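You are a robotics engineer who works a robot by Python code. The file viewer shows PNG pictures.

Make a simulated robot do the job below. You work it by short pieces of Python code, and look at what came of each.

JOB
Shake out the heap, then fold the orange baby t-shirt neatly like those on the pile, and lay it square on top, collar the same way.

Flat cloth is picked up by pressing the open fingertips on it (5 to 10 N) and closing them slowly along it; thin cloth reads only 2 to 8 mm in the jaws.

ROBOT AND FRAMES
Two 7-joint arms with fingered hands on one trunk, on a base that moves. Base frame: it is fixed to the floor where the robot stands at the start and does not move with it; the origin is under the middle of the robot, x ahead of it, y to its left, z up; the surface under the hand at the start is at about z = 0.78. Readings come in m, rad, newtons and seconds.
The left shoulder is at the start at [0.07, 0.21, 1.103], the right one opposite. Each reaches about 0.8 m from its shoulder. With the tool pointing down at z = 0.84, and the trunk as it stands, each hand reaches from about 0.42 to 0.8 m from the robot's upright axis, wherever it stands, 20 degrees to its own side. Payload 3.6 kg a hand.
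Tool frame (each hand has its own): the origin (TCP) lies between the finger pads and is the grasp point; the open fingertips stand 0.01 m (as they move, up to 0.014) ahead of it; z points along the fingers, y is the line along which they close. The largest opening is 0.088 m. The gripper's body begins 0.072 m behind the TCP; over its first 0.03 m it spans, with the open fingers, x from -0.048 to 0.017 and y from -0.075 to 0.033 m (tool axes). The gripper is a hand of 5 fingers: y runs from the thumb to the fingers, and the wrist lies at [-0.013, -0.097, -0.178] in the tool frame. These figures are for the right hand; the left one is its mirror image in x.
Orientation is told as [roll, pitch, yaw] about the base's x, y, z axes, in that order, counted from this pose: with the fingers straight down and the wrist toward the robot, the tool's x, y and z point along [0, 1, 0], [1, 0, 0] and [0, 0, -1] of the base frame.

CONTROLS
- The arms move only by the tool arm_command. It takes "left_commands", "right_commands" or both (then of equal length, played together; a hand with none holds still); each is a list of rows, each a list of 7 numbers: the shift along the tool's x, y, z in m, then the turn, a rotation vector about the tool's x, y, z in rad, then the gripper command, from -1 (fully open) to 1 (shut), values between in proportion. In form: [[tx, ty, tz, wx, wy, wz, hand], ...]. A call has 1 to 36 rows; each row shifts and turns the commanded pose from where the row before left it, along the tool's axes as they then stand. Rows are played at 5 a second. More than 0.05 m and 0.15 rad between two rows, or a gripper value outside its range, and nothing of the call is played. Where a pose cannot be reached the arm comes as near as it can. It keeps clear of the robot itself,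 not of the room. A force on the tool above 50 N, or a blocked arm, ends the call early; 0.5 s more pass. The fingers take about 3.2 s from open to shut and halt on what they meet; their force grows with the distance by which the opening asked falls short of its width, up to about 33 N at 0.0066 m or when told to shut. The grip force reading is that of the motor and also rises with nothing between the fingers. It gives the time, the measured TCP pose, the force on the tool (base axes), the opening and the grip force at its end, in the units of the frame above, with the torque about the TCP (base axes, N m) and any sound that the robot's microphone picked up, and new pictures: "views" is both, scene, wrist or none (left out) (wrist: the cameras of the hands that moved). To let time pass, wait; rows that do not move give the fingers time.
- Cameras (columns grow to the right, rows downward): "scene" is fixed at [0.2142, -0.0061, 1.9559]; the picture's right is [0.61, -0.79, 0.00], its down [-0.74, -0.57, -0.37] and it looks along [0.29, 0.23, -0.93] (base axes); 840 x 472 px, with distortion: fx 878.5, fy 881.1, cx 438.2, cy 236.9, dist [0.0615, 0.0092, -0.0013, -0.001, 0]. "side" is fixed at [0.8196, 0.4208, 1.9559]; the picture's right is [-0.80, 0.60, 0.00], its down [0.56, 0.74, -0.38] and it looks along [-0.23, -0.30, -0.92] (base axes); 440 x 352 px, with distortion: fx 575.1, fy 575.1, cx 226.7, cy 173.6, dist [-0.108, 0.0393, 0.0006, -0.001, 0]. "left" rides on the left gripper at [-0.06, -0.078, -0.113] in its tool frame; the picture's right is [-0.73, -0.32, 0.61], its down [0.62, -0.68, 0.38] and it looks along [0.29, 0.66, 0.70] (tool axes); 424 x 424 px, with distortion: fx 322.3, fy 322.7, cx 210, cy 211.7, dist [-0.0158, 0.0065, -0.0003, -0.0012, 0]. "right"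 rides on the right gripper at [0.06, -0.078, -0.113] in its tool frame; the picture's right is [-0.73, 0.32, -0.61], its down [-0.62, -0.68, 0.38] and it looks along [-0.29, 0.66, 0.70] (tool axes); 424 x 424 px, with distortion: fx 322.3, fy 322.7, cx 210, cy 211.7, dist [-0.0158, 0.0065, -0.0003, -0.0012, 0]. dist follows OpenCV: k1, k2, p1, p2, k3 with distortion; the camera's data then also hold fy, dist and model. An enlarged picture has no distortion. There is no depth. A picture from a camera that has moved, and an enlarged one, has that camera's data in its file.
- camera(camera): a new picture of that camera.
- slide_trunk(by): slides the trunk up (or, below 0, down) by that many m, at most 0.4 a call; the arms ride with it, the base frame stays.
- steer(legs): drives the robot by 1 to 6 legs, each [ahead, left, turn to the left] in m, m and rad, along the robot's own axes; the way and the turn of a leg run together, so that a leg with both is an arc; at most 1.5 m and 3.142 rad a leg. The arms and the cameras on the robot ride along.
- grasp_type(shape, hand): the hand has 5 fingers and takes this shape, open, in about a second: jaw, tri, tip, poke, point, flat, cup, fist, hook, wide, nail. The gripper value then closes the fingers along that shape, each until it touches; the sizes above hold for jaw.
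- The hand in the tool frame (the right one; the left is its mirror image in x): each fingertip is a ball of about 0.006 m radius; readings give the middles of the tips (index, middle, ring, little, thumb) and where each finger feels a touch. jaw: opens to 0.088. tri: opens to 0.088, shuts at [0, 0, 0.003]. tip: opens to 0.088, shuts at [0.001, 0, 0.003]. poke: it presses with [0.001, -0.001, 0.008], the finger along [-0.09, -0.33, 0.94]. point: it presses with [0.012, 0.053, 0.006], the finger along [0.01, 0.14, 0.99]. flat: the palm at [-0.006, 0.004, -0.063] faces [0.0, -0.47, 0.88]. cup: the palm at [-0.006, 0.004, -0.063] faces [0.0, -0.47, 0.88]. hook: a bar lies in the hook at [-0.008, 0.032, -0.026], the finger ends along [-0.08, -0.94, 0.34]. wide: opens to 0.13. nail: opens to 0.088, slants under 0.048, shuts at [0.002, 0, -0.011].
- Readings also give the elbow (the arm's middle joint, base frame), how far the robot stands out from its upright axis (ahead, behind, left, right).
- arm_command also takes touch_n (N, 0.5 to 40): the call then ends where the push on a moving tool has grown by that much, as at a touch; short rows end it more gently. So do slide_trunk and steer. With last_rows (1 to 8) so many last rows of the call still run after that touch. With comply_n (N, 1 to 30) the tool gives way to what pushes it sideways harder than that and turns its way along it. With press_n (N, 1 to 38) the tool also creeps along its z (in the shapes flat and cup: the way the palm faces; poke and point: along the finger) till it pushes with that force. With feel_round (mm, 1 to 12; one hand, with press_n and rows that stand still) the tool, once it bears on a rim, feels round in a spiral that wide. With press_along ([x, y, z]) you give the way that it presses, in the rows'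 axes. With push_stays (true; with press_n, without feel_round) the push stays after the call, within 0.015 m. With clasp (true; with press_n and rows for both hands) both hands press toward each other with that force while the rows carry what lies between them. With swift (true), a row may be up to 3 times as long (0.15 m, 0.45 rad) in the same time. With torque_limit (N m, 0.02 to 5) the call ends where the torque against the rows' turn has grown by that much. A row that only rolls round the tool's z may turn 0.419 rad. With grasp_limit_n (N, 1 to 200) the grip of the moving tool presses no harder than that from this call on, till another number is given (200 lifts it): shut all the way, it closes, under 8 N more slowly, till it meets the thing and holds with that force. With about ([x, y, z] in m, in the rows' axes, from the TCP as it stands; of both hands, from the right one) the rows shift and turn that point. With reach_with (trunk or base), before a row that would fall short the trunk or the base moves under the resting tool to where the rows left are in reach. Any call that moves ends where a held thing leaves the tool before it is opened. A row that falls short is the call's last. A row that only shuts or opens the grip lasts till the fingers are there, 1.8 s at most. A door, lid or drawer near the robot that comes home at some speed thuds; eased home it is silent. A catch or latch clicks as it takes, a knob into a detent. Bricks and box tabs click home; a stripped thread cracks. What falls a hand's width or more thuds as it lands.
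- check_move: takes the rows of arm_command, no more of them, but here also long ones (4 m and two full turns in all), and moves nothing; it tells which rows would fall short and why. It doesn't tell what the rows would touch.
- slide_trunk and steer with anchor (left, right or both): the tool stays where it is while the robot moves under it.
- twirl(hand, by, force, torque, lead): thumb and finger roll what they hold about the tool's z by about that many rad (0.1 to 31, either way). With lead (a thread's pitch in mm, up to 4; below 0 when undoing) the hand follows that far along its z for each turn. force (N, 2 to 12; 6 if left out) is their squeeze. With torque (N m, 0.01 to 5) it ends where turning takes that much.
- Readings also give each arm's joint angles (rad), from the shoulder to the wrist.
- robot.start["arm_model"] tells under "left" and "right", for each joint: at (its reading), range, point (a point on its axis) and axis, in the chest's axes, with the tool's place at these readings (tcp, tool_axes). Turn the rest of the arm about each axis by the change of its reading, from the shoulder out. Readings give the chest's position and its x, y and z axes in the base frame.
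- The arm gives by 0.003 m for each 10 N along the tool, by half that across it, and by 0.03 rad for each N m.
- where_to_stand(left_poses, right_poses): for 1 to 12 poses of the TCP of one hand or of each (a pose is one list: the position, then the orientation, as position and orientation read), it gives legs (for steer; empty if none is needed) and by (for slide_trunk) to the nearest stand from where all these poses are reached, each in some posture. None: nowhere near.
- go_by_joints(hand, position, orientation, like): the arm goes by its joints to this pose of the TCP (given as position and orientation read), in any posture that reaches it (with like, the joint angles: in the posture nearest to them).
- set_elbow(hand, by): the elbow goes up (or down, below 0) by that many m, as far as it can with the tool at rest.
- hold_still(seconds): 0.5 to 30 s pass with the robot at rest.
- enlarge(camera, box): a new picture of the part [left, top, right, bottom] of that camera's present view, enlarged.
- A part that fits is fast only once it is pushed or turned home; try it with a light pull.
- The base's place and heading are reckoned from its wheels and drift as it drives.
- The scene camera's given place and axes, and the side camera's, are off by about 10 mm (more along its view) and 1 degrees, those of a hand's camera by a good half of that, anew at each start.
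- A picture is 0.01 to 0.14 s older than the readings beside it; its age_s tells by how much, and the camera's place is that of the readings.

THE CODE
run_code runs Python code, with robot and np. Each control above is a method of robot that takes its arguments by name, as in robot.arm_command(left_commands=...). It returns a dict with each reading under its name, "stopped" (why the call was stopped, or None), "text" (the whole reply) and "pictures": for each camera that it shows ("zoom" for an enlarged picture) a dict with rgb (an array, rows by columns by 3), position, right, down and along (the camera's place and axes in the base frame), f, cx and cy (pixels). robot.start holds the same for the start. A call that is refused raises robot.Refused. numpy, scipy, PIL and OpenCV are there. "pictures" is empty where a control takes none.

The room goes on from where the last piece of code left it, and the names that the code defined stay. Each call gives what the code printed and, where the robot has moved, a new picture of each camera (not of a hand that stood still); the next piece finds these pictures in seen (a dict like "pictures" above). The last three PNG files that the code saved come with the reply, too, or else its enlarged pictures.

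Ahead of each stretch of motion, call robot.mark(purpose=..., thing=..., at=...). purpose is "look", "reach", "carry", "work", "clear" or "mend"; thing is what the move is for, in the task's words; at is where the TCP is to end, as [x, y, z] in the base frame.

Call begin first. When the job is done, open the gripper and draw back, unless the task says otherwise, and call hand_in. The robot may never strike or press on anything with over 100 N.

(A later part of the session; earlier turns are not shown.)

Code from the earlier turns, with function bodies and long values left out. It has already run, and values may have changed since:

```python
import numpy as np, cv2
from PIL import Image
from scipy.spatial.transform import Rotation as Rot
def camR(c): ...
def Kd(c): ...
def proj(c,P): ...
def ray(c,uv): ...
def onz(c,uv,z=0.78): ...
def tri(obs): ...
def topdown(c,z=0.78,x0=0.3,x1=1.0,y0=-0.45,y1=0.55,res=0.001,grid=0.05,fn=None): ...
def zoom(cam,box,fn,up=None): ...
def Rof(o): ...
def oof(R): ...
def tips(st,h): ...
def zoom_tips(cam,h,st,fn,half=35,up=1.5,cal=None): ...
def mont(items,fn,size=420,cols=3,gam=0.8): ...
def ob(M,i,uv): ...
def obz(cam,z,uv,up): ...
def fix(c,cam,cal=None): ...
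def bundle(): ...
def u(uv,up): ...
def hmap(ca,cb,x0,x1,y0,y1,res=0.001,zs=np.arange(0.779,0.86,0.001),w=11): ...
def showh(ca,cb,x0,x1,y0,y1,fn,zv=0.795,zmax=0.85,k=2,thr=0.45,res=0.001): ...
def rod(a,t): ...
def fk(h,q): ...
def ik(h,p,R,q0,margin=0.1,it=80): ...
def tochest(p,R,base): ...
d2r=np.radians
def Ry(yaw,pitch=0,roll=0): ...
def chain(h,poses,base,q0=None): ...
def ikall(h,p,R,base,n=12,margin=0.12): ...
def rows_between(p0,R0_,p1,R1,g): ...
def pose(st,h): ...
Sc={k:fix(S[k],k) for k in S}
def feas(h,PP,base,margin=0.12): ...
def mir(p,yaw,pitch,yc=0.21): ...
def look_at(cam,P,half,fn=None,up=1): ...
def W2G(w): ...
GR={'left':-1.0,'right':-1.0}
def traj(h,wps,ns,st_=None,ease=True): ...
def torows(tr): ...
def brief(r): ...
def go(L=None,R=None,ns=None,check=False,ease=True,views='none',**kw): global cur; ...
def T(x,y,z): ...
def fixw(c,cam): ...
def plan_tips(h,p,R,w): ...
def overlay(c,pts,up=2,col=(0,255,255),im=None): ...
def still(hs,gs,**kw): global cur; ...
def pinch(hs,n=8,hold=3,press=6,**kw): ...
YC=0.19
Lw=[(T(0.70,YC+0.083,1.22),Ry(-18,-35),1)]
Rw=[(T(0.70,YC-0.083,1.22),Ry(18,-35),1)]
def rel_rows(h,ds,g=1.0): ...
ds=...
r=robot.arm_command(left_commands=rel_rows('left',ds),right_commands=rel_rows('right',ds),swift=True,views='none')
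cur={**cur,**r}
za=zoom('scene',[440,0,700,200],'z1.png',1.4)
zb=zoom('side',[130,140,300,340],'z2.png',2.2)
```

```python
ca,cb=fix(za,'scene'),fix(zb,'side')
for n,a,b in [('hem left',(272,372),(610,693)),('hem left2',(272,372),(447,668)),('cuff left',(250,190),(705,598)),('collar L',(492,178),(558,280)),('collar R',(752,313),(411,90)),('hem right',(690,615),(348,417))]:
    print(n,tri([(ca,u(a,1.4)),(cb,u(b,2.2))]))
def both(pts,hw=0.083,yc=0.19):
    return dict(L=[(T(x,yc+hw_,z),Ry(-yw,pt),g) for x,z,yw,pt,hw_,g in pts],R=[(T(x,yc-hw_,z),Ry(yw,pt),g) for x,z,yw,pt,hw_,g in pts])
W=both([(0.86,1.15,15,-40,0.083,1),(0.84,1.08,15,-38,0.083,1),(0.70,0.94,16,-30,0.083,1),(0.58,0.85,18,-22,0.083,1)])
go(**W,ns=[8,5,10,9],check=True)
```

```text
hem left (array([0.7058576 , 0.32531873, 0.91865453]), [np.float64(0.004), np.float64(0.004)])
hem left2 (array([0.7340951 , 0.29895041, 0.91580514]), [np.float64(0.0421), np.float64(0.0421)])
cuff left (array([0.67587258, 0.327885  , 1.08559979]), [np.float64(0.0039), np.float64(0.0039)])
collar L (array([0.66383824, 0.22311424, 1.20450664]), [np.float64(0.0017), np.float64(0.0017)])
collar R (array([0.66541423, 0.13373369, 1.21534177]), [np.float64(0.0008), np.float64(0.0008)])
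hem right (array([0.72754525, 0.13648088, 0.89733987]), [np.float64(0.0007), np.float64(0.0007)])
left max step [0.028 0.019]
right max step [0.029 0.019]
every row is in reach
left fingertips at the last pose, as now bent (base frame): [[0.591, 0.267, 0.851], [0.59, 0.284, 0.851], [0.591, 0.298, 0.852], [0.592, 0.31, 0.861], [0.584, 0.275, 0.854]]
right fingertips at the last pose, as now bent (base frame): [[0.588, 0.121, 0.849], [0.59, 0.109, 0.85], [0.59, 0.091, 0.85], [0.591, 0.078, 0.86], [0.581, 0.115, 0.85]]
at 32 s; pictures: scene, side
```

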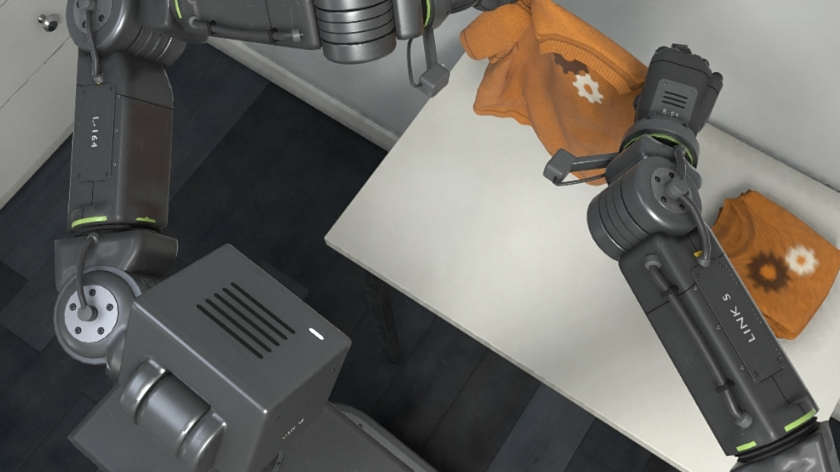

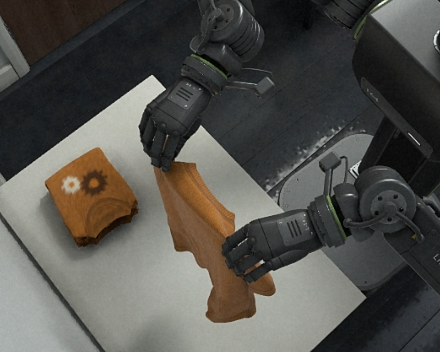

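```python
W=both([(0.865,1.135,15,-40,0.083,1),(0.825,1.065,15,-38,0.083,1),(0.69,0.94,16,-30,0.083,1),(0.595,0.86,18,-22,0.083,1)],yc=0.205)
go(**W,ns=[9,5,10,9],check=True)
robot.mark(purpose='carry',thing='orange baby t-shirt, lay flat face down',at=list(W['L'][-1][0]))
r=go(**W,ns=[9,5,10,9])
```

```text
left max step [0.026 0.019]
right max step [0.027 0.019]
every row is in reach
left fingertips at the last pose, as now bent (base frame): [[0.606, 0.282, 0.861], [0.605, 0.299, 0.861], [0.606, 0.312, 0.861], [0.607, 0.325, 0.871], [0.598, 0.29, 0.863]]
right fingertips at the last pose, as now bent (base frame): [[0.602, 0.136, 0.859], [0.605, 0.124, 0.859], [0.604, 0.106, 0.86], [0.606, 0.093, 0.87], [0.596, 0.13, 0.86]]
t 39.3 stopped None
left [0.5956, 0.2916, 0.8596] [-0.4, -22.0, -17.9] F [0.9, -1.1, -1.1] w 0.0018 gf 33.1 q [1.09, 0.92, -1.52, 2.4, 0.13, -1.21, 1.37] el [0.394, 0.64, 1.005]
right [0.596, 0.1286, 0.8602] [0.1, -22.2, 18.0] F [0.1, 1.7, 0.8] w 0.0003 gf 32.8 q [1.55, 0.8, -2.02, 2.39, 0.12, -1.22, 1.72] el [0.443, -0.209, 1.084]
  | left joints allow a turn about the tool's z of: [1.047, -0.175]
  | right joints allow a turn about the tool's z of: [0.175, -1.222]
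at 39 s; pictures: scene, right, left, side
```

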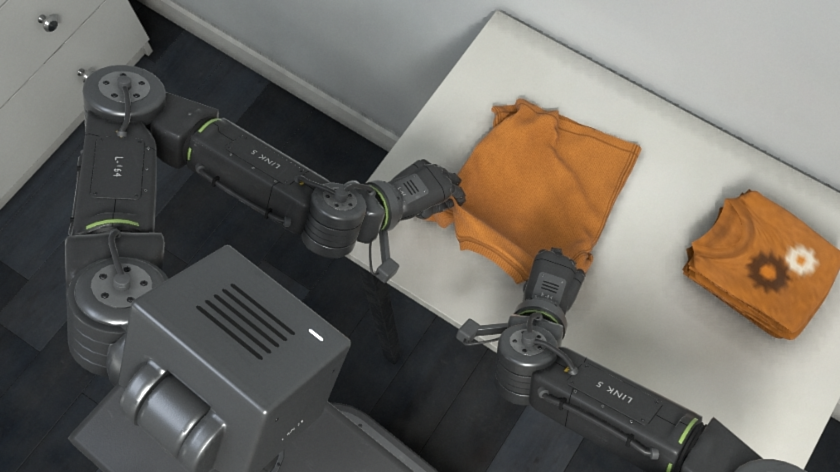

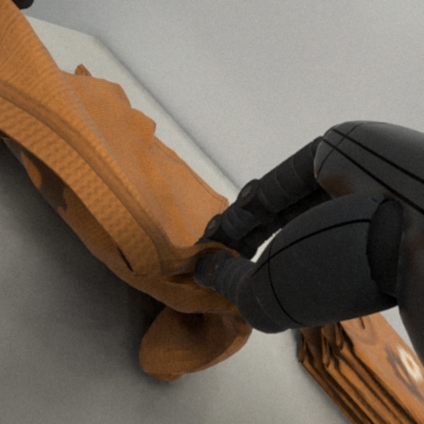

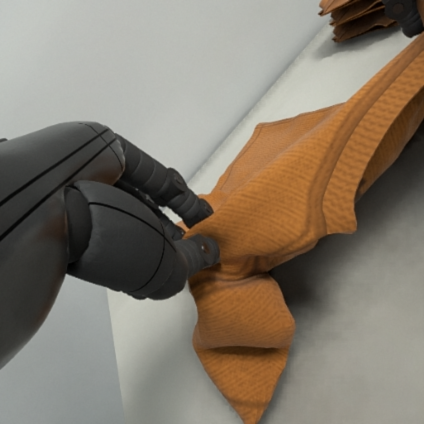

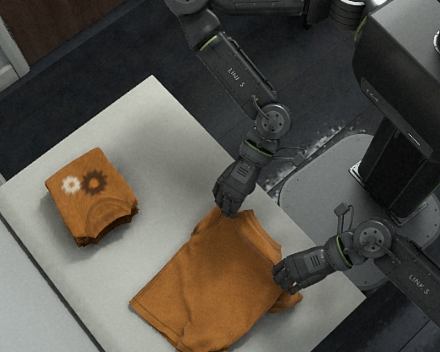

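```python
def views(x0=0.45,x1=0.95,y0=-0.05,y1=0.46,z=0.786,res=0.0007,fn='t1.png',cams=('scene','side')):
    ims=[];cs={}
    for cam in cams:
        c=fix(robot.camera(camera=cam)['pictures'][cam],cam); H,W=c['rgb'].shape[:2]
        uv=proj(c,[[x,y,z] for x in(x0,x1) for y in(y0,y1)])
        b=[max(0,uv[:,0].min()),max(0,uv[:,1].min()),min(W,uv[:,0].max()),min(H,uv[:,1].max())]
        im=topdown(c,z,x0,x1,y0,y1,res,0).astype(float)
        # sharper tiles
        nx=2; 
        for i in range(nx):
            for j in range(nx):
                bb=[b[0]+(b[2]-b[0])*i/nx-3,b[1]+(b[3]-b[1])*j/nx-3,b[0]+(b[2]-b[0])*(i+1)/nx+3,b[1]+(b[3]-b[1])*(j+1)/nx+3]
                bb=[int(max(0,bb[0])),int(max(0,bb[1])),int(min(W,bb[2])),int(min(H,bb[3]))]
                zz=fix(robot.enlarge(camera=cam,box=bb)['pictures']['zoom'],cam)
                t=topdown(zz,z,x0,x1,y0,y1,res,0).astype(float); one=dict(zz); one['rgb']=np.full_like(zz['rgb'],255)
                m=cv2.erode((topdown(one,z,x0,x1,y0,y1,res,0)[...,0]>254).astype(np.uint8),np.ones((3,3)))>0
                ref=topdown(c,z,x0,x1,y0,y1,res,0).astype(float); mm=m&(ref.sum(2)>0)
                if mm.sum()>50: t*=ref[mm].mean()/t[mm].mean()
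                im[m]=t[m]
        im=np.clip(im,0,255).astype(np.uint8); cs[cam]=im.copy(); ov=im.copy(); grid=0.05
        for x in np.arange(np.ceil(x0/grid-1e-6)*grid,x1,grid):
            r=int(round((x1-x)/res)); cv2.line(ov,(0,r),(im.shape[1],r),(0,120,255),1)
        for y in np.arange(np.ceil(y0/grid-1e-6)*grid,y1,grid):
            q=int(round((y1-y)/res)); cv2.line(ov,(q,0),(q,im.shape[0]),(0,120,255),1)
        im=cv2.addWeighted(im,0.75,ov,0.25,0)
        for x in np.arange(np.ceil(x0/grid-1e-6)*grid,x1,grid): cv2.putText(im,'%.2f'%x,(2,int(round((x1-x)/res))-2),0,0.38,(255,0,0),1)
        for y in np.arange(np.ceil(y0/grid-1e-6)*grid,y1,grid): cv2.putText(im,'%.2f'%y,(int(round((y1-y)/res))+1,12),0,0.38,(255,0,0),1)
        ims.append(im)
    Image.fromarray(np.hstack(ims)).save(fn); return cs
views()
z=zoom('scene',[470,85,600,175],'z1.png',1.4)
```

```text
at 39 s; pictures: t1.png, z1.png
```

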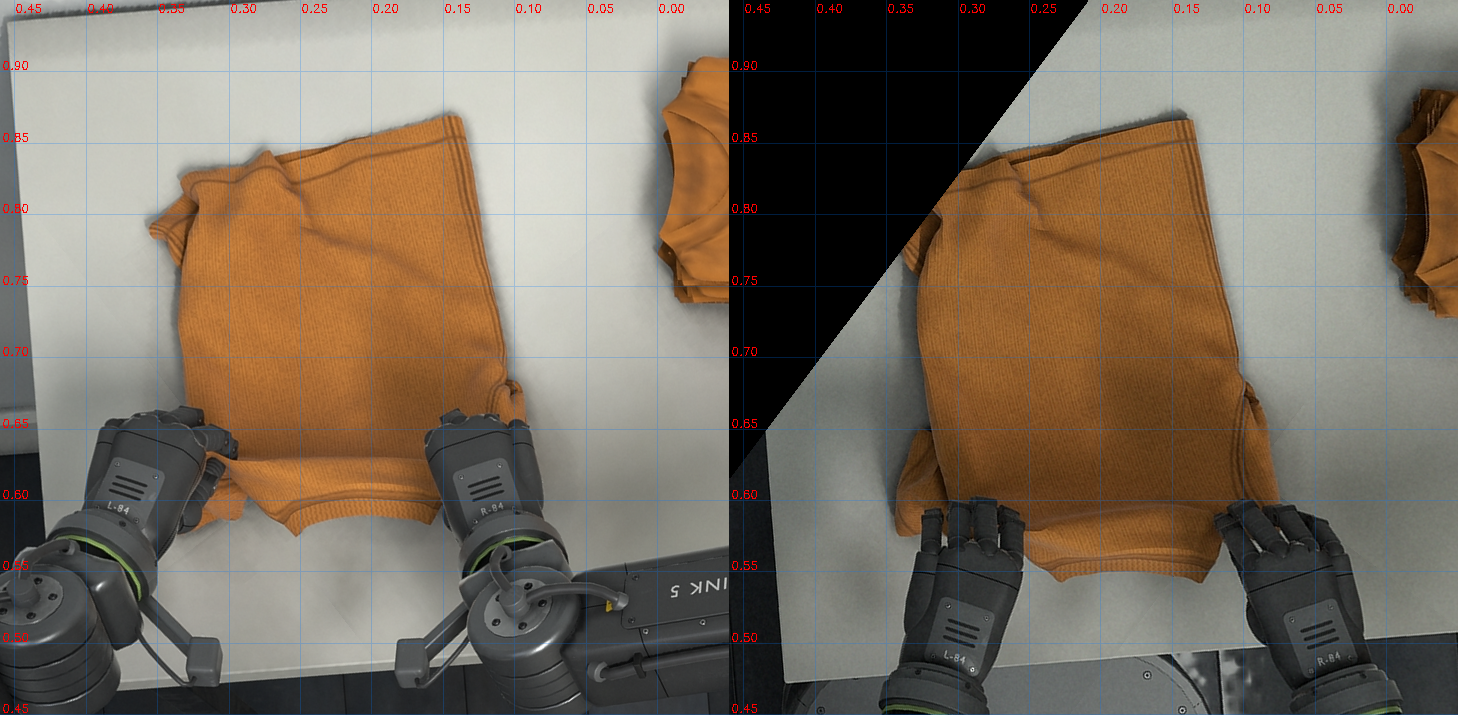

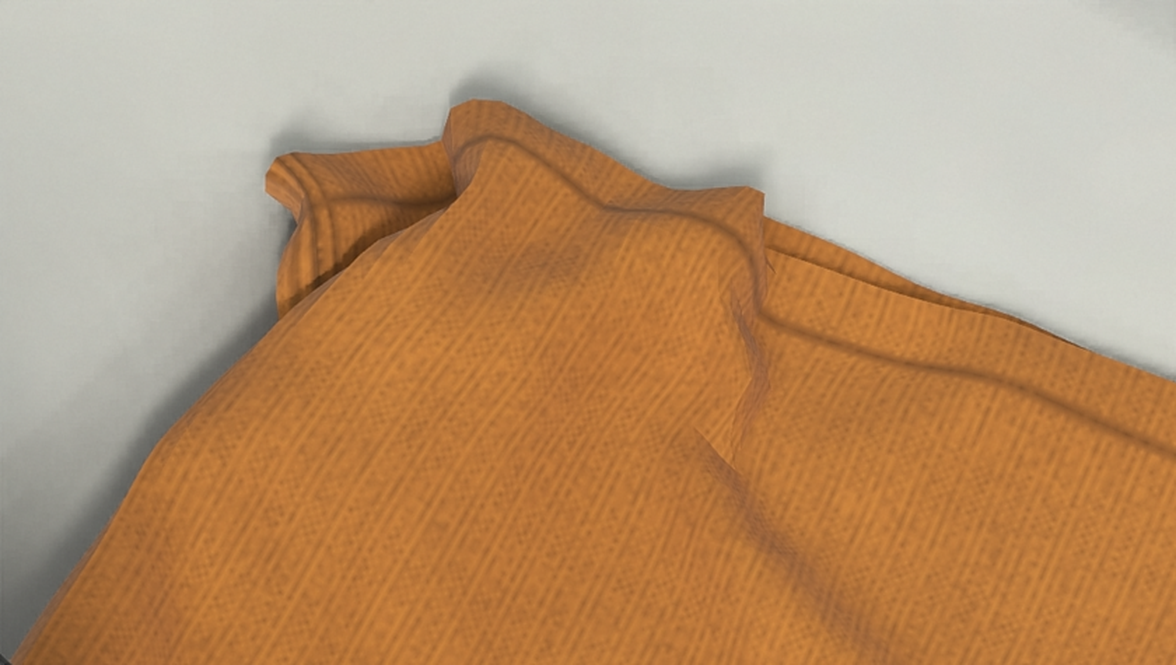

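```python
zr=fixw(zoom('right',[110,240,290,420],'z1.png',1.6),'right'); zl=fixw(zoom('left',[150,244,330,424],'z2.png',1.6),'left')
cr=fixw(robot.camera(camera='right')['pictures']['right'],'right'); cl=fixw(robot.camera(camera='left')['pictures']['left'],'left')
print(onz(cr,[[170,380],[140,355],[215,362],[248,338]],0.786))
print(onz(cl,[[250,423],[293,350],[193,345],[280,385]],0.786))
z=zoom('side',[180,180,320,330],'z3.png',2.4)
```

```text
[[0.60631702 0.08948236 0.786     ]
 [0.60259231 0.11191949 0.786     ]
 [0.6443237  0.06756775 0.786     ]
 [0.69313139 0.04807691 0.786     ]]
[[0.57676254 0.33673751 0.786     ]
 [0.58771269 0.29500709 0.786     ]
 [0.65630697 0.35168193 0.786     ]
 [0.57889605 0.31204526 0.786     ]]
at 39 s; pictures: z1.png, z2.png, z3.png
```

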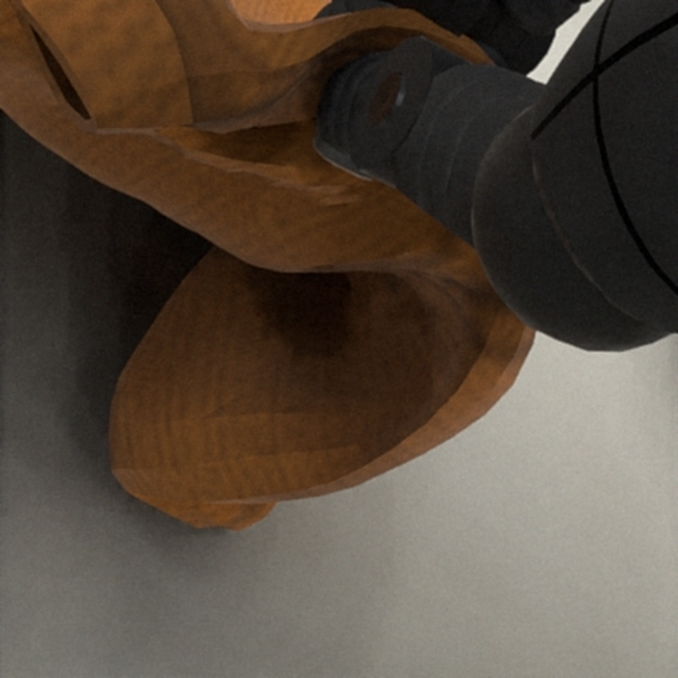

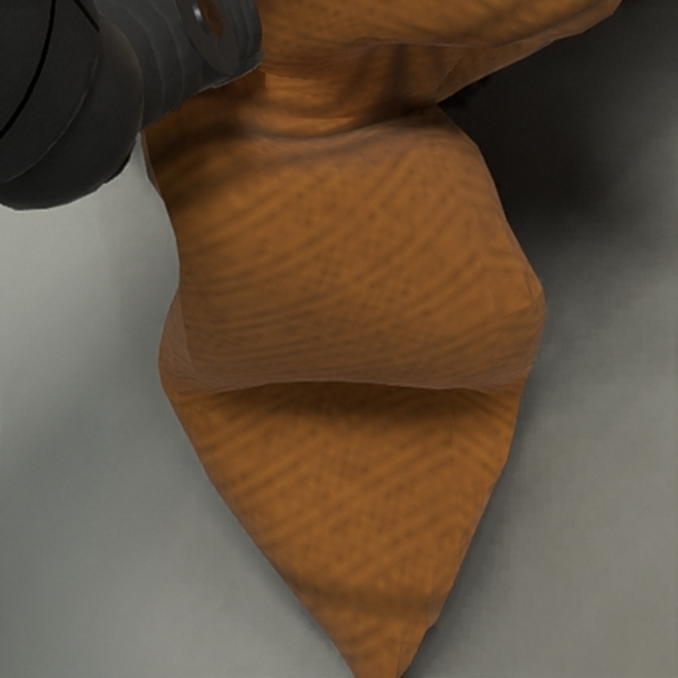

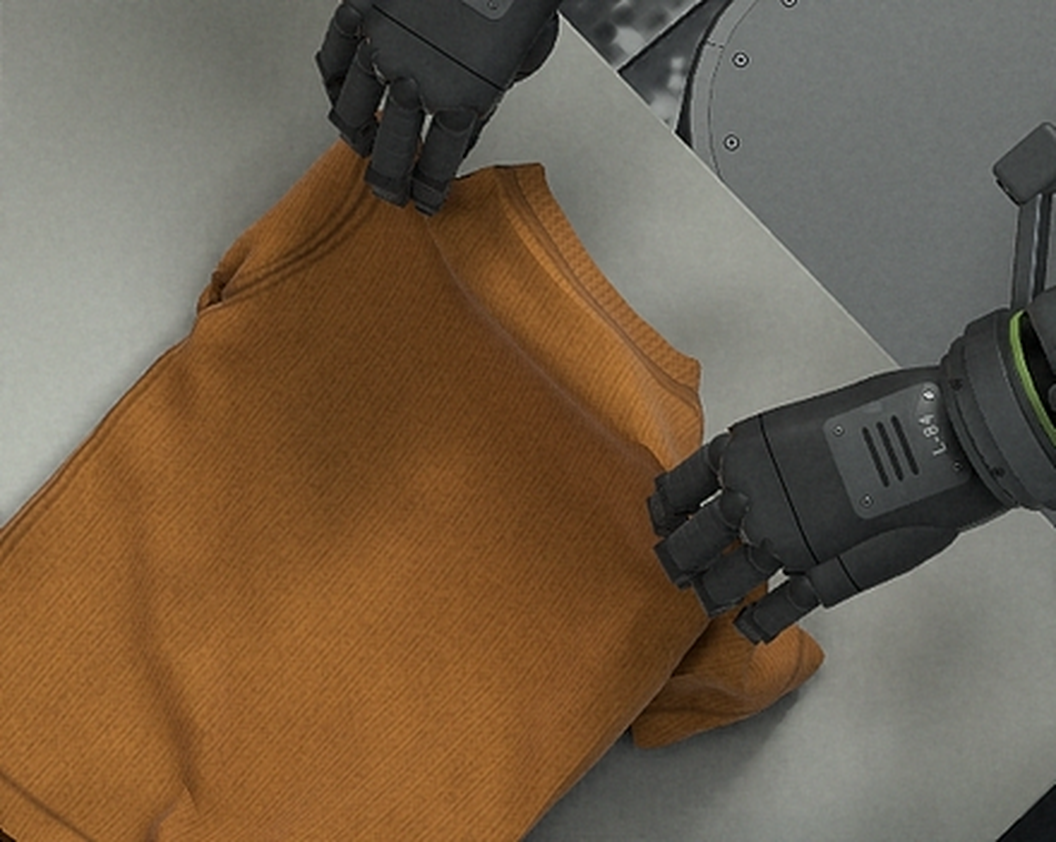

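```python
W=both([(0.583,0.848,25,-18,0.058,1),(0.565,0.808,30,-12,0.046,1)],yc=0.207)
go(**W,ns=[5,7],check=True)
robot.mark(purpose='carry',thing='orange baby t-shirt, lay flat face down',at=list(W['L'][-1][0]))
r=go(**W,ns=[5,7])
```

```text
left max step [0.008 0.033]
right max step [0.008 0.034]
every row is in reach
left fingertips at the last pose, as now bent (base frame): [[0.574, 0.246, 0.807], [0.577, 0.263, 0.808], [0.58, 0.276, 0.809], [0.585, 0.287, 0.819], [0.569, 0.255, 0.811]]
right fingertips at the last pose, as now bent (base frame): [[0.57, 0.174, 0.805], [0.575, 0.163, 0.806], [0.579, 0.146, 0.808], [0.584, 0.134, 0.818], [0.565, 0.167, 0.809]]
t 42.2 stopped None
left [0.5665, 0.2581, 0.8083] [0.3, -12.3, -29.6] F [-0.2, -0.4, 0.5] w 0.0018 gf 33.1 q [1.1, 0.83, -1.62, 2.32, 0.27, -1.09, 1.22] el [0.411, 0.621, 0.998]
right [0.5666, 0.165, 0.8075] [-0.1, -11.8, 29.8] F [0.2, 1.2, 1.0] w 0.0 gf 32.9 q [1.52, 0.68, -2.06, 2.3, 0.24, -1.05, 1.6] el [0.464, -0.181, 1.075]
  | left joints allow a turn about the tool's z of: [0.873, -0.349]
  | right joints allow a turn about the tool's z of: [0.349, -4.538]
at 42 s; pictures: scene, right, left, side
```

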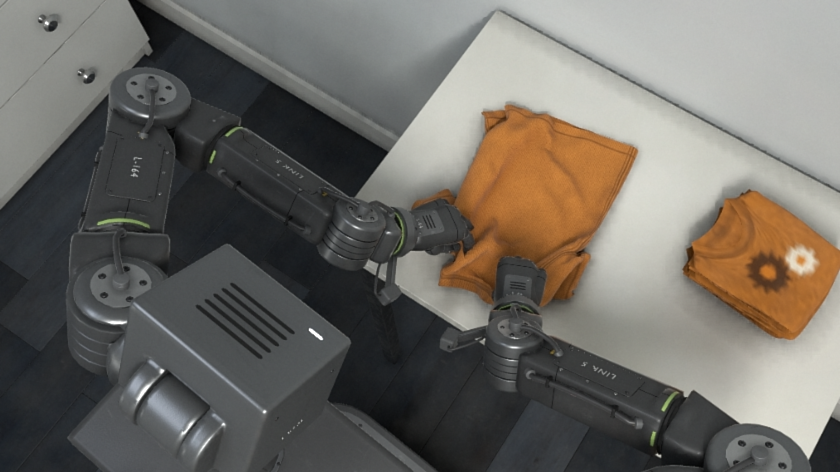

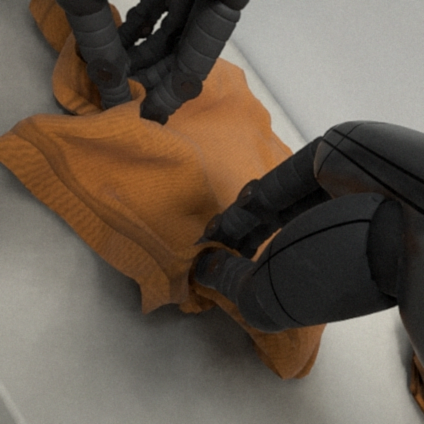

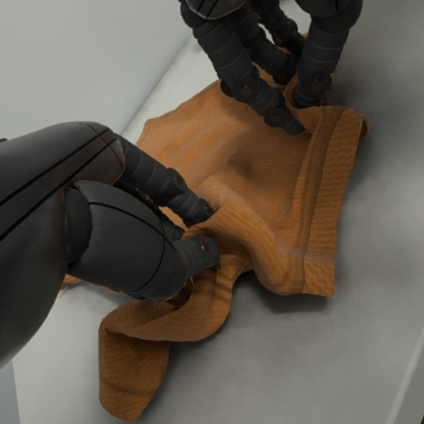

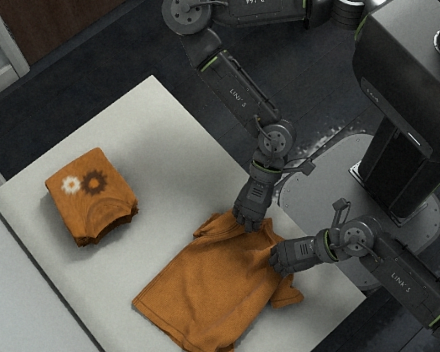

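```python
a=d2r(9); cx_,cy_=0.563,0.205; e2=np.array([-np.sin(a),np.cos(a)])
pl=T(cx_+0.082*e2[0],cy_+0.082*e2[1],0.80); pr=T(cx_-0.082*e2[0],cy_-0.082*e2[1],0.80)
W=dict(L=[(pl,Ry(-15,-10),1)],R=[(pr,Ry(28,-10),1)])
go(**W,ns=[7],check=True)
robot.mark(purpose='carry',thing='orange baby t-shirt, lay flat face down',at=list(pl))
r=go(**W,ns=[7])
```

```text
left max step [0.007 0.048]
right max step [0.007 0.008]
every row is in reach
left fingertips at the last pose, as now bent (base frame): [[0.562, 0.282, 0.798], [0.559, 0.299, 0.799], [0.56, 0.312, 0.801], [0.563, 0.324, 0.811], [0.555, 0.289, 0.803]]
right fingertips at the last pose, as now bent (base frame): [[0.581, 0.138, 0.797], [0.585, 0.127, 0.798], [0.589, 0.11, 0.8], [0.594, 0.098, 0.81], [0.577, 0.132, 0.801]]
t 45.0 stopped None
left [0.5515, 0.2908, 0.8006] [0.1, -9.7, -15.1] F [0.3, -2.1, -0.2] w 0.0018 gf 33.5 q [1.02, 0.85, -1.6, 2.39, 0.21, -1.34, 1.39] el [0.399, 0.625, 0.986]
right [0.5766, 0.1302, 0.8002] [0.2, -10.4, 28.2] F [-0.2, 2.4, 1.4] w 0.0 gf 32.9 q [1.55, 0.78, -2.11, 2.28, 0.25, -0.96, 1.57] el [0.446, -0.206, 1.082]
  | left joints allow a turn about the tool's z of: [1.222, 0.0]
  | right joints allow a turn about the tool's z of: [0.524, -0.873]
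at 45 s; pictures: scene, right, left, side
```

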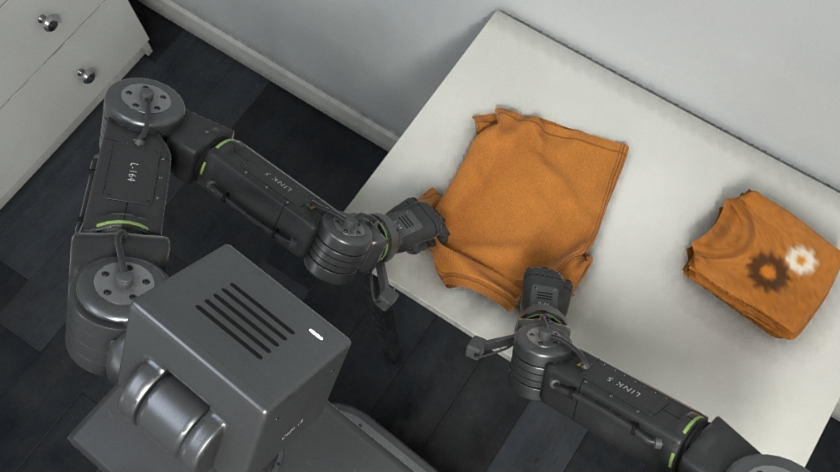

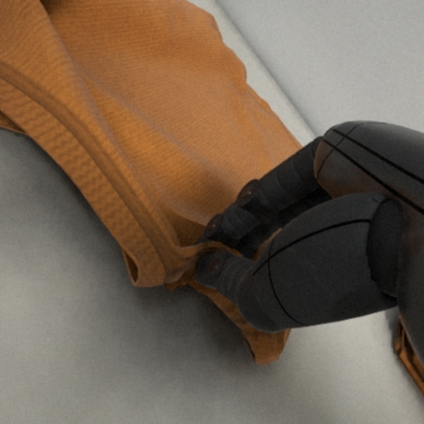

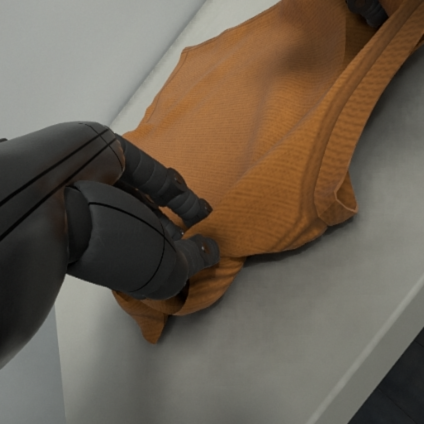

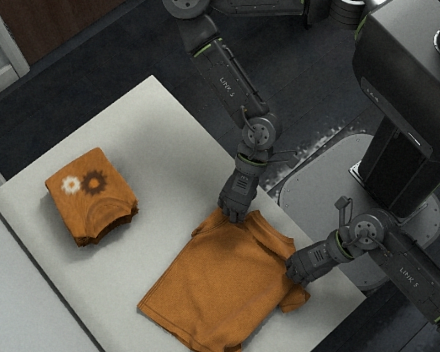

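```python
robot.mark(purpose='clear',thing='orange baby t-shirt',at=list(T(0.62,0.41,0.92)))
r=still(['left','right'],{h:list(np.linspace(1,W2G(0.04),5)[1:])+[W2G(0.04)]*2 for h in GR})
g4=W2G(0.04)
W=dict(L=[(pl+[-0.003,0.003,0.04],Ry(-20,-10),g4),(T(0.62,0.41,0.92),Ry(-60,0),g4)],R=[(pr+[-0.003,-0.003,0.04],Ry(32,-10),g4),(T(0.60,0.02,0.92),Ry(65,0),g4)])
r=go(**W,ns=[4,8])
views(y0=-0.02,y1=0.47)
```

```text
t 48.0 stopped None
left [0.5509, 0.2909, 0.8002] [0.1, -9.7, -15.1] F [0.1, -0.2, 0.1] w 0.039 gf 0.1 q [1.02, 0.85, -1.6, 2.39, 0.2, -1.34, 1.39] el [0.399, 0.625, 0.985]
right [0.5766, 0.1302, 0.8] [0.2, -10.3, 28.2] F [-0.2, 1.2, 0.8] w 0.0393 gf 0.0 q [1.55, 0.78, -2.11, 2.28, 0.25, -0.96, 1.57] el [0.446, -0.206, 1.082]
  | left joints allow a turn about the tool's z of: [1.222, 0.0]
  | right joints allow a turn about the tool's z of: [0.524, -0.873]
t 51.0 stopped None
left [0.6211, 0.4148, 0.92] [0.0, -0.3, -60.1] F [0.4, -0.1, 0.3] w 0.039 gf 0.1 q [1.49, 1.18, -1.48, 1.96, 1.75, -0.97, -0.35] el [0.35, 0.686, 1.093]
right [0.6013, 0.0244, 0.9206] [0.1, -0.1, 64.9] F [-0.4, -0.3, 1.1] w 0.0393 gf 0.0 q [1.99, 1.11, -2.08, 2.04, 1.91, -0.75, -0.38] el [0.364, -0.27, 1.154]
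  | left joints allow a turn about the tool's z of: [1.396, -2.618]
  | right joints allow a turn about the tool's z of: [2.967, -1.396]
at 51 s; pictures: scene, right, left, side, t1.png
```

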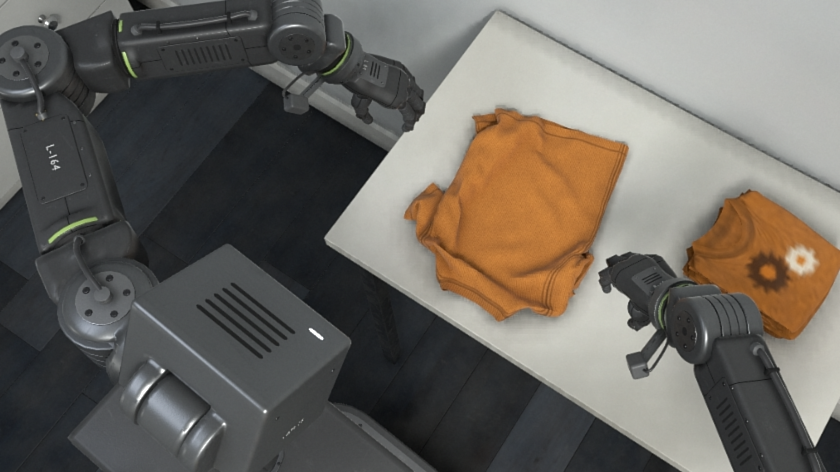

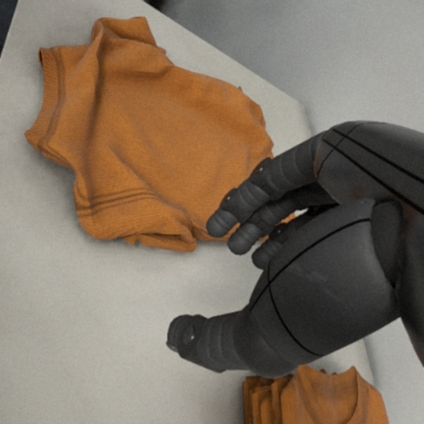

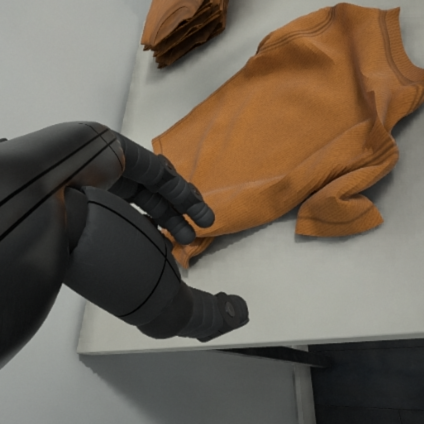

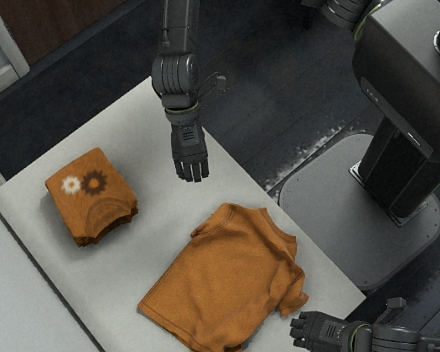

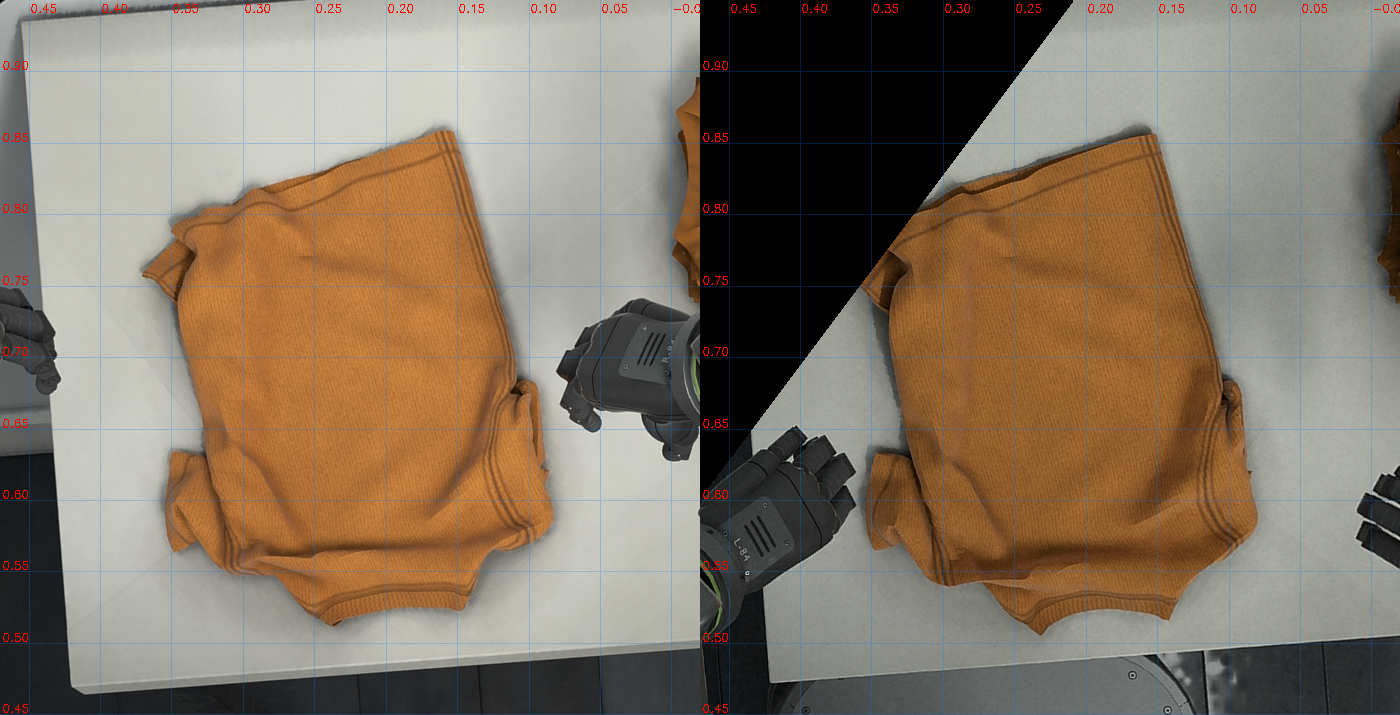

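```python
zr=fixw(zoom('right',[60,140,220,300],'z1.png',2),'right'); zl=fixw(zoom('left',[270,100,424,254],'z2.png',2),'left')
M=mont([('scene',(570,285),45),('side',(212,222),30),('scene',(432,215),42),('side',(290,290),30)],'m1.png',size=560,cols=2,gam=0.9)
```

```text
at 51 s; pictures: z1.png, z2.png, m1.png
```

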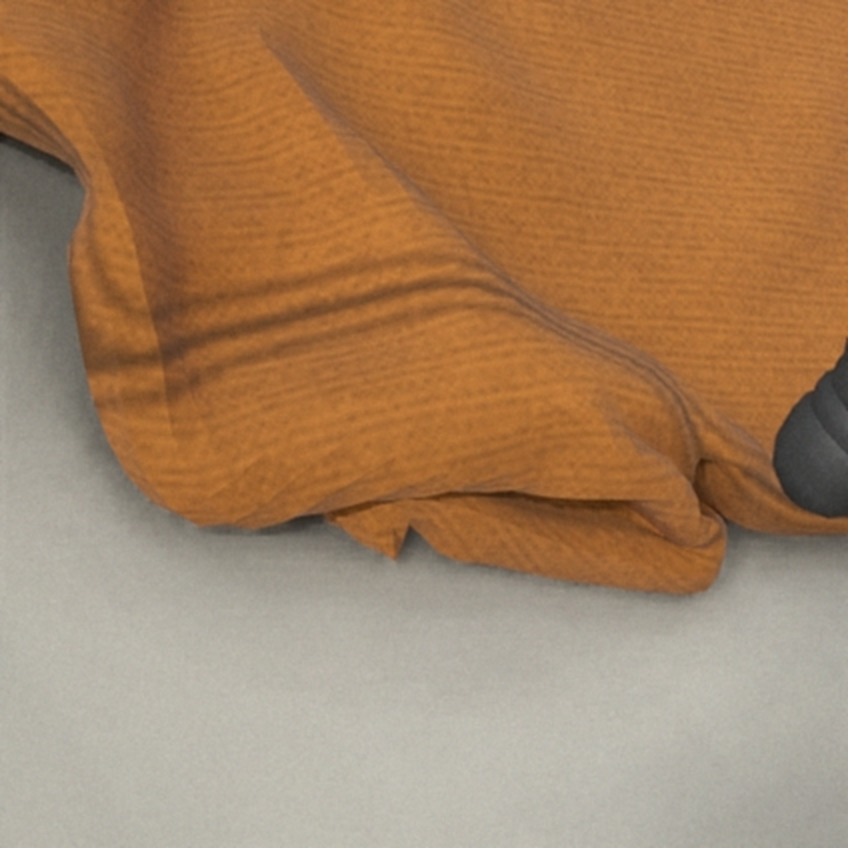

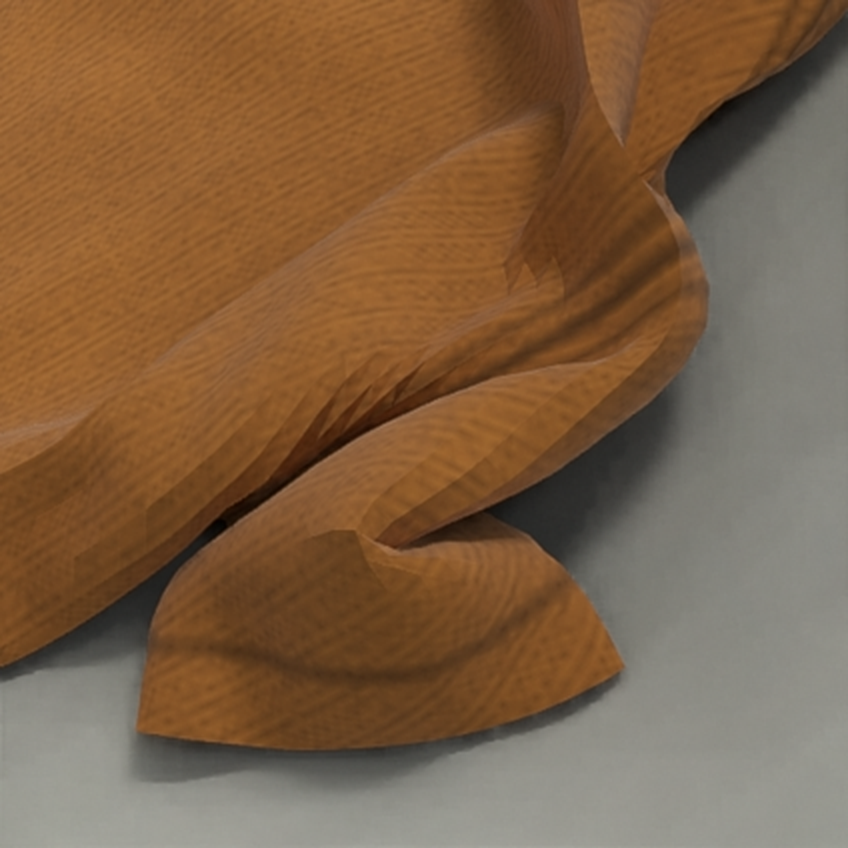

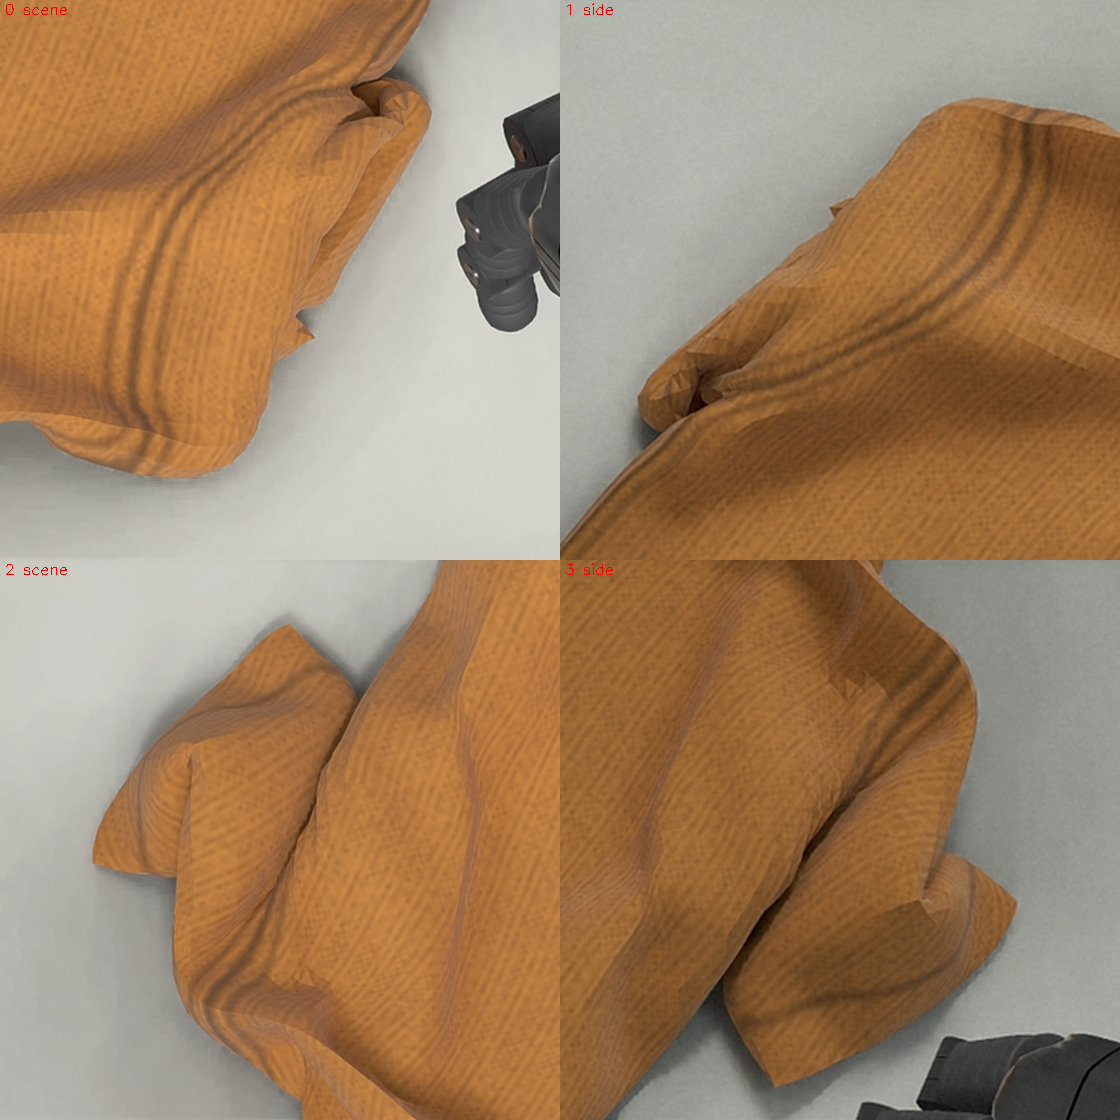

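```python
def hview(x0,x1,y0,y1,fn='h.png',zmax=0.82,k=2,res=0.001,zv=0.79):
    cs=[]
    for cam in('scene','side'):
        c=Sc[cam]; H,W=c['rgb'].shape[:2]; uv=proj(c,[[x,y,z] for x in(x0,x1) for y in(y0,y1) for z in(0.78,zmax)])
        b=[max(0,uv[:,0].min()),max(0,uv[:,1].min()),min(W,uv[:,0].max()),min(H,uv[:,1].max())]
        cs.append(fix(robot.enlarge(camera=cam,box=[int(v) for v in b])['pictures']['zoom'],cam))
    return showh(cs[0],cs[1],x0,x1,y0,y1,fn,zv=zv,zmax=zmax,k=k,res=res)
H,Q=hview(0.5,0.70,0.06,0.38,k=1,res=0.0005)
```

```text
at 51 s; pictures: h.png
```

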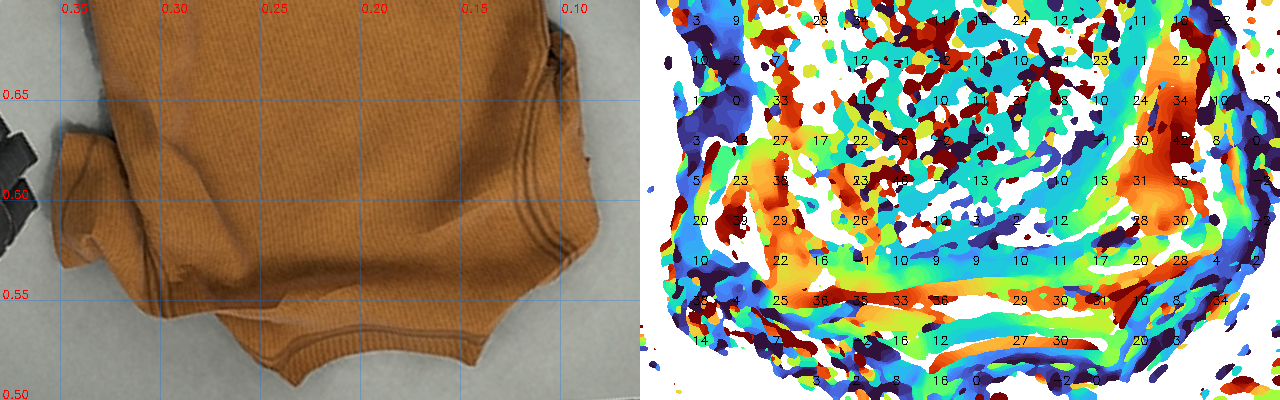

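```python
p=T(0.561,0.134,0.799)
robot.mark(purpose='reach',thing='orange baby t-shirt, right shoulder',at=list(p))
r=go(R=[(p+[0,-0.004,0.045],Ry(32),g4),(p,Ry(30),g4)],ns=[7,5])
robot.mark(purpose='work',thing='orange baby t-shirt, free the right sleeve',at=list(T(0.60,0.115,0.89)))
r=still(['right'],{'right':list(np.linspace(g4,1,7)[1:])+[1]*2})
```

```text
t 53.8 stopped None
left [0.6213, 0.4151, 0.9198] [0.0, -0.3, -60.0] F [-0.3, -0.6, 0.1] w 0.039 gf 0.0 q [1.48, 1.18, -1.49, 1.96, 1.74, -0.96, -0.35] el [0.35, 0.686, 1.096]
right [0.5624, 0.1391, 0.7981] [-0.2, 0.3, 30.2] F [0.7, -0.6, 0.3] w 0.0393 gf 0.1 q [1.57, 0.72, -2.05, 2.24, 0.57, -0.98, 1.39] el [0.46, -0.189, 1.091]
  | right joints allow a turn about the tool's z of: [2.094, -0.698]
t 56.5 stopped None
left [0.6213, 0.4152, 0.9198] [0.0, -0.3, -60.0] F [-0.1, -0.7, 0.2] w 0.039 gf 0.0 q [1.48, 1.18, -1.49, 1.96, 1.74, -0.96, -0.35] el [0.35, 0.686, 1.096]
right [0.5624, 0.1392, 0.7983] [-0.2, 0.3, 30.2] F [0.5, -0.7, 0.4] w 0.0027 gf 32.8 q [1.57, 0.72, -2.05, 2.24, 0.57, -0.98, 1.39] el [0.46, -0.189, 1.091]
  | right joints allow a turn about the tool's z of: [2.094, -0.698]
at 57 s; pictures: scene, right, side
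```

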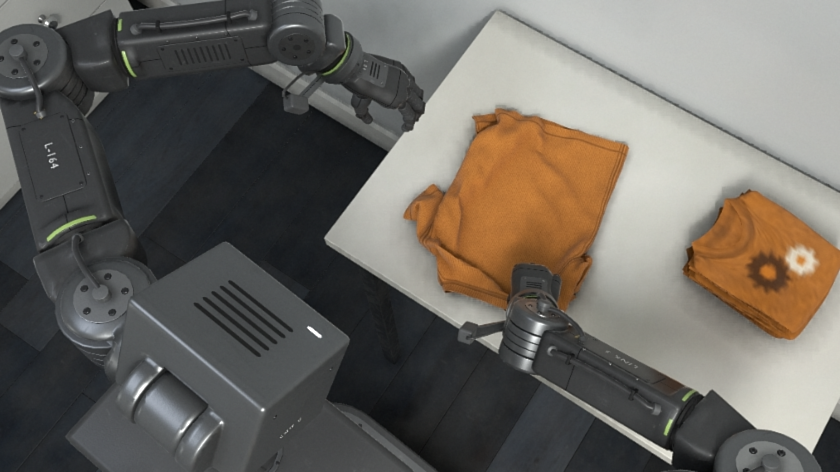

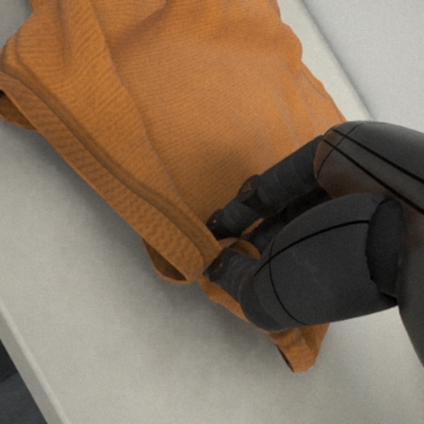

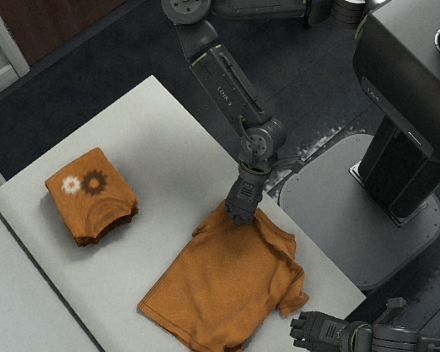

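```python
def Rr(yaw,pitch=0,rollx=0): return Rot.from_euler('x',d2r(rollx)).as_matrix()@Ry(yaw,pitch)
W=dict(R=[(T(0.605,0.135,0.91),Rr(25,-5,-18),1)])
go(**W,ns=[7],check=True)
r=go(**W,ns=[7])
```

```text
right max step [0.022 0.054]
every row is in reach
right fingertips at the last pose, as now bent (base frame): [[0.611, 0.148, 0.903], [0.616, 0.134, 0.909], [0.617, 0.12, 0.916], [0.623, 0.112, 0.929], [0.608, 0.143, 0.911]]
t 59.9 stopped None
left [0.6213, 0.4153, 0.9198] [0.0, -0.3, -60.0] F [-0.2, -0.9, 0.3] w 0.039 gf 0.0 q [1.49, 1.18, -1.49, 1.96, 1.75, -0.97, -0.34] el [0.35, 0.686, 1.0939]
right [0.6053, 0.1388, 0.9094] [-16.0, 2.7, 25.3] F [-0.7, -0.9, 0.9] w 0.0024 gf 33.2 q [1.95, 0.52, -2.01, 2.18, 1.01, -1.23, 1.28] el [0.4751, -0.138, 1.193]
  | right joints allow a turn about the tool's z of: [1.571, -2.269]
at 60 s; pictures: scene, right, side
```

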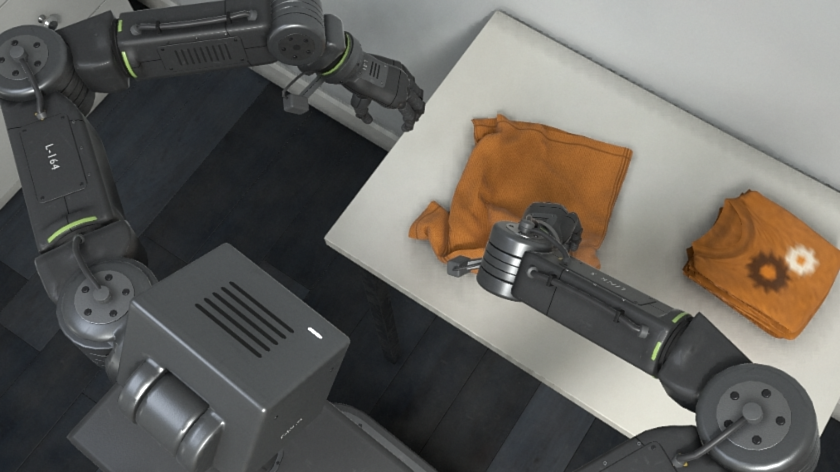

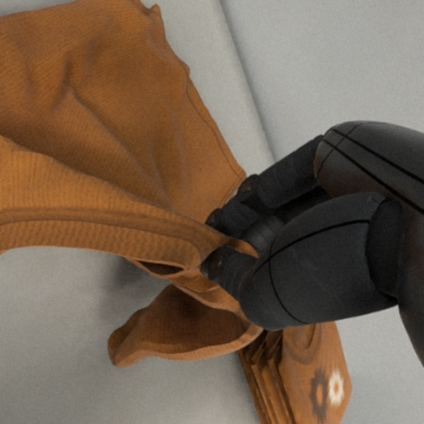

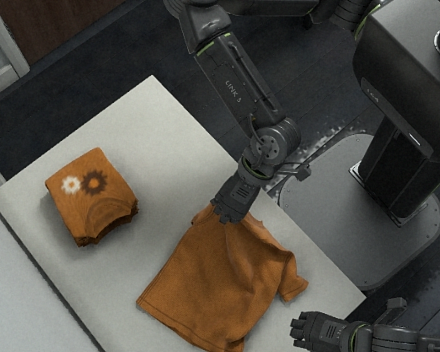

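```python
cl=fixw(robot.camera(camera='left')['pictures']['left'],'left'); cr=fixw(seen['right'],'right')
Pz=np.array([onz(cr,[[114,362]],z)[0] for z in(0.785,0.80,0.82,0.84)]); print(Pz)
im=overlay(cl,Pz); Image.fromarray(im).save('z1.png')
zr=fixw(zoom('right',[90,220,280,400],'z2.png',1.8),'right')
M=mont([('scene',(580,262),45),('side',(215,222),35)],'m1.png',size=560,cols=2,gam=0.9)
```

```text
[[0.60856938 0.06713021 0.785     ]
 [0.6012069  0.07511782 0.8       ]
 [0.59139026 0.08576796 0.82      ]
 [0.58157362 0.0964181  0.84      ]]
at 60 s; pictures: z1.png, z2.png, m1.png
```

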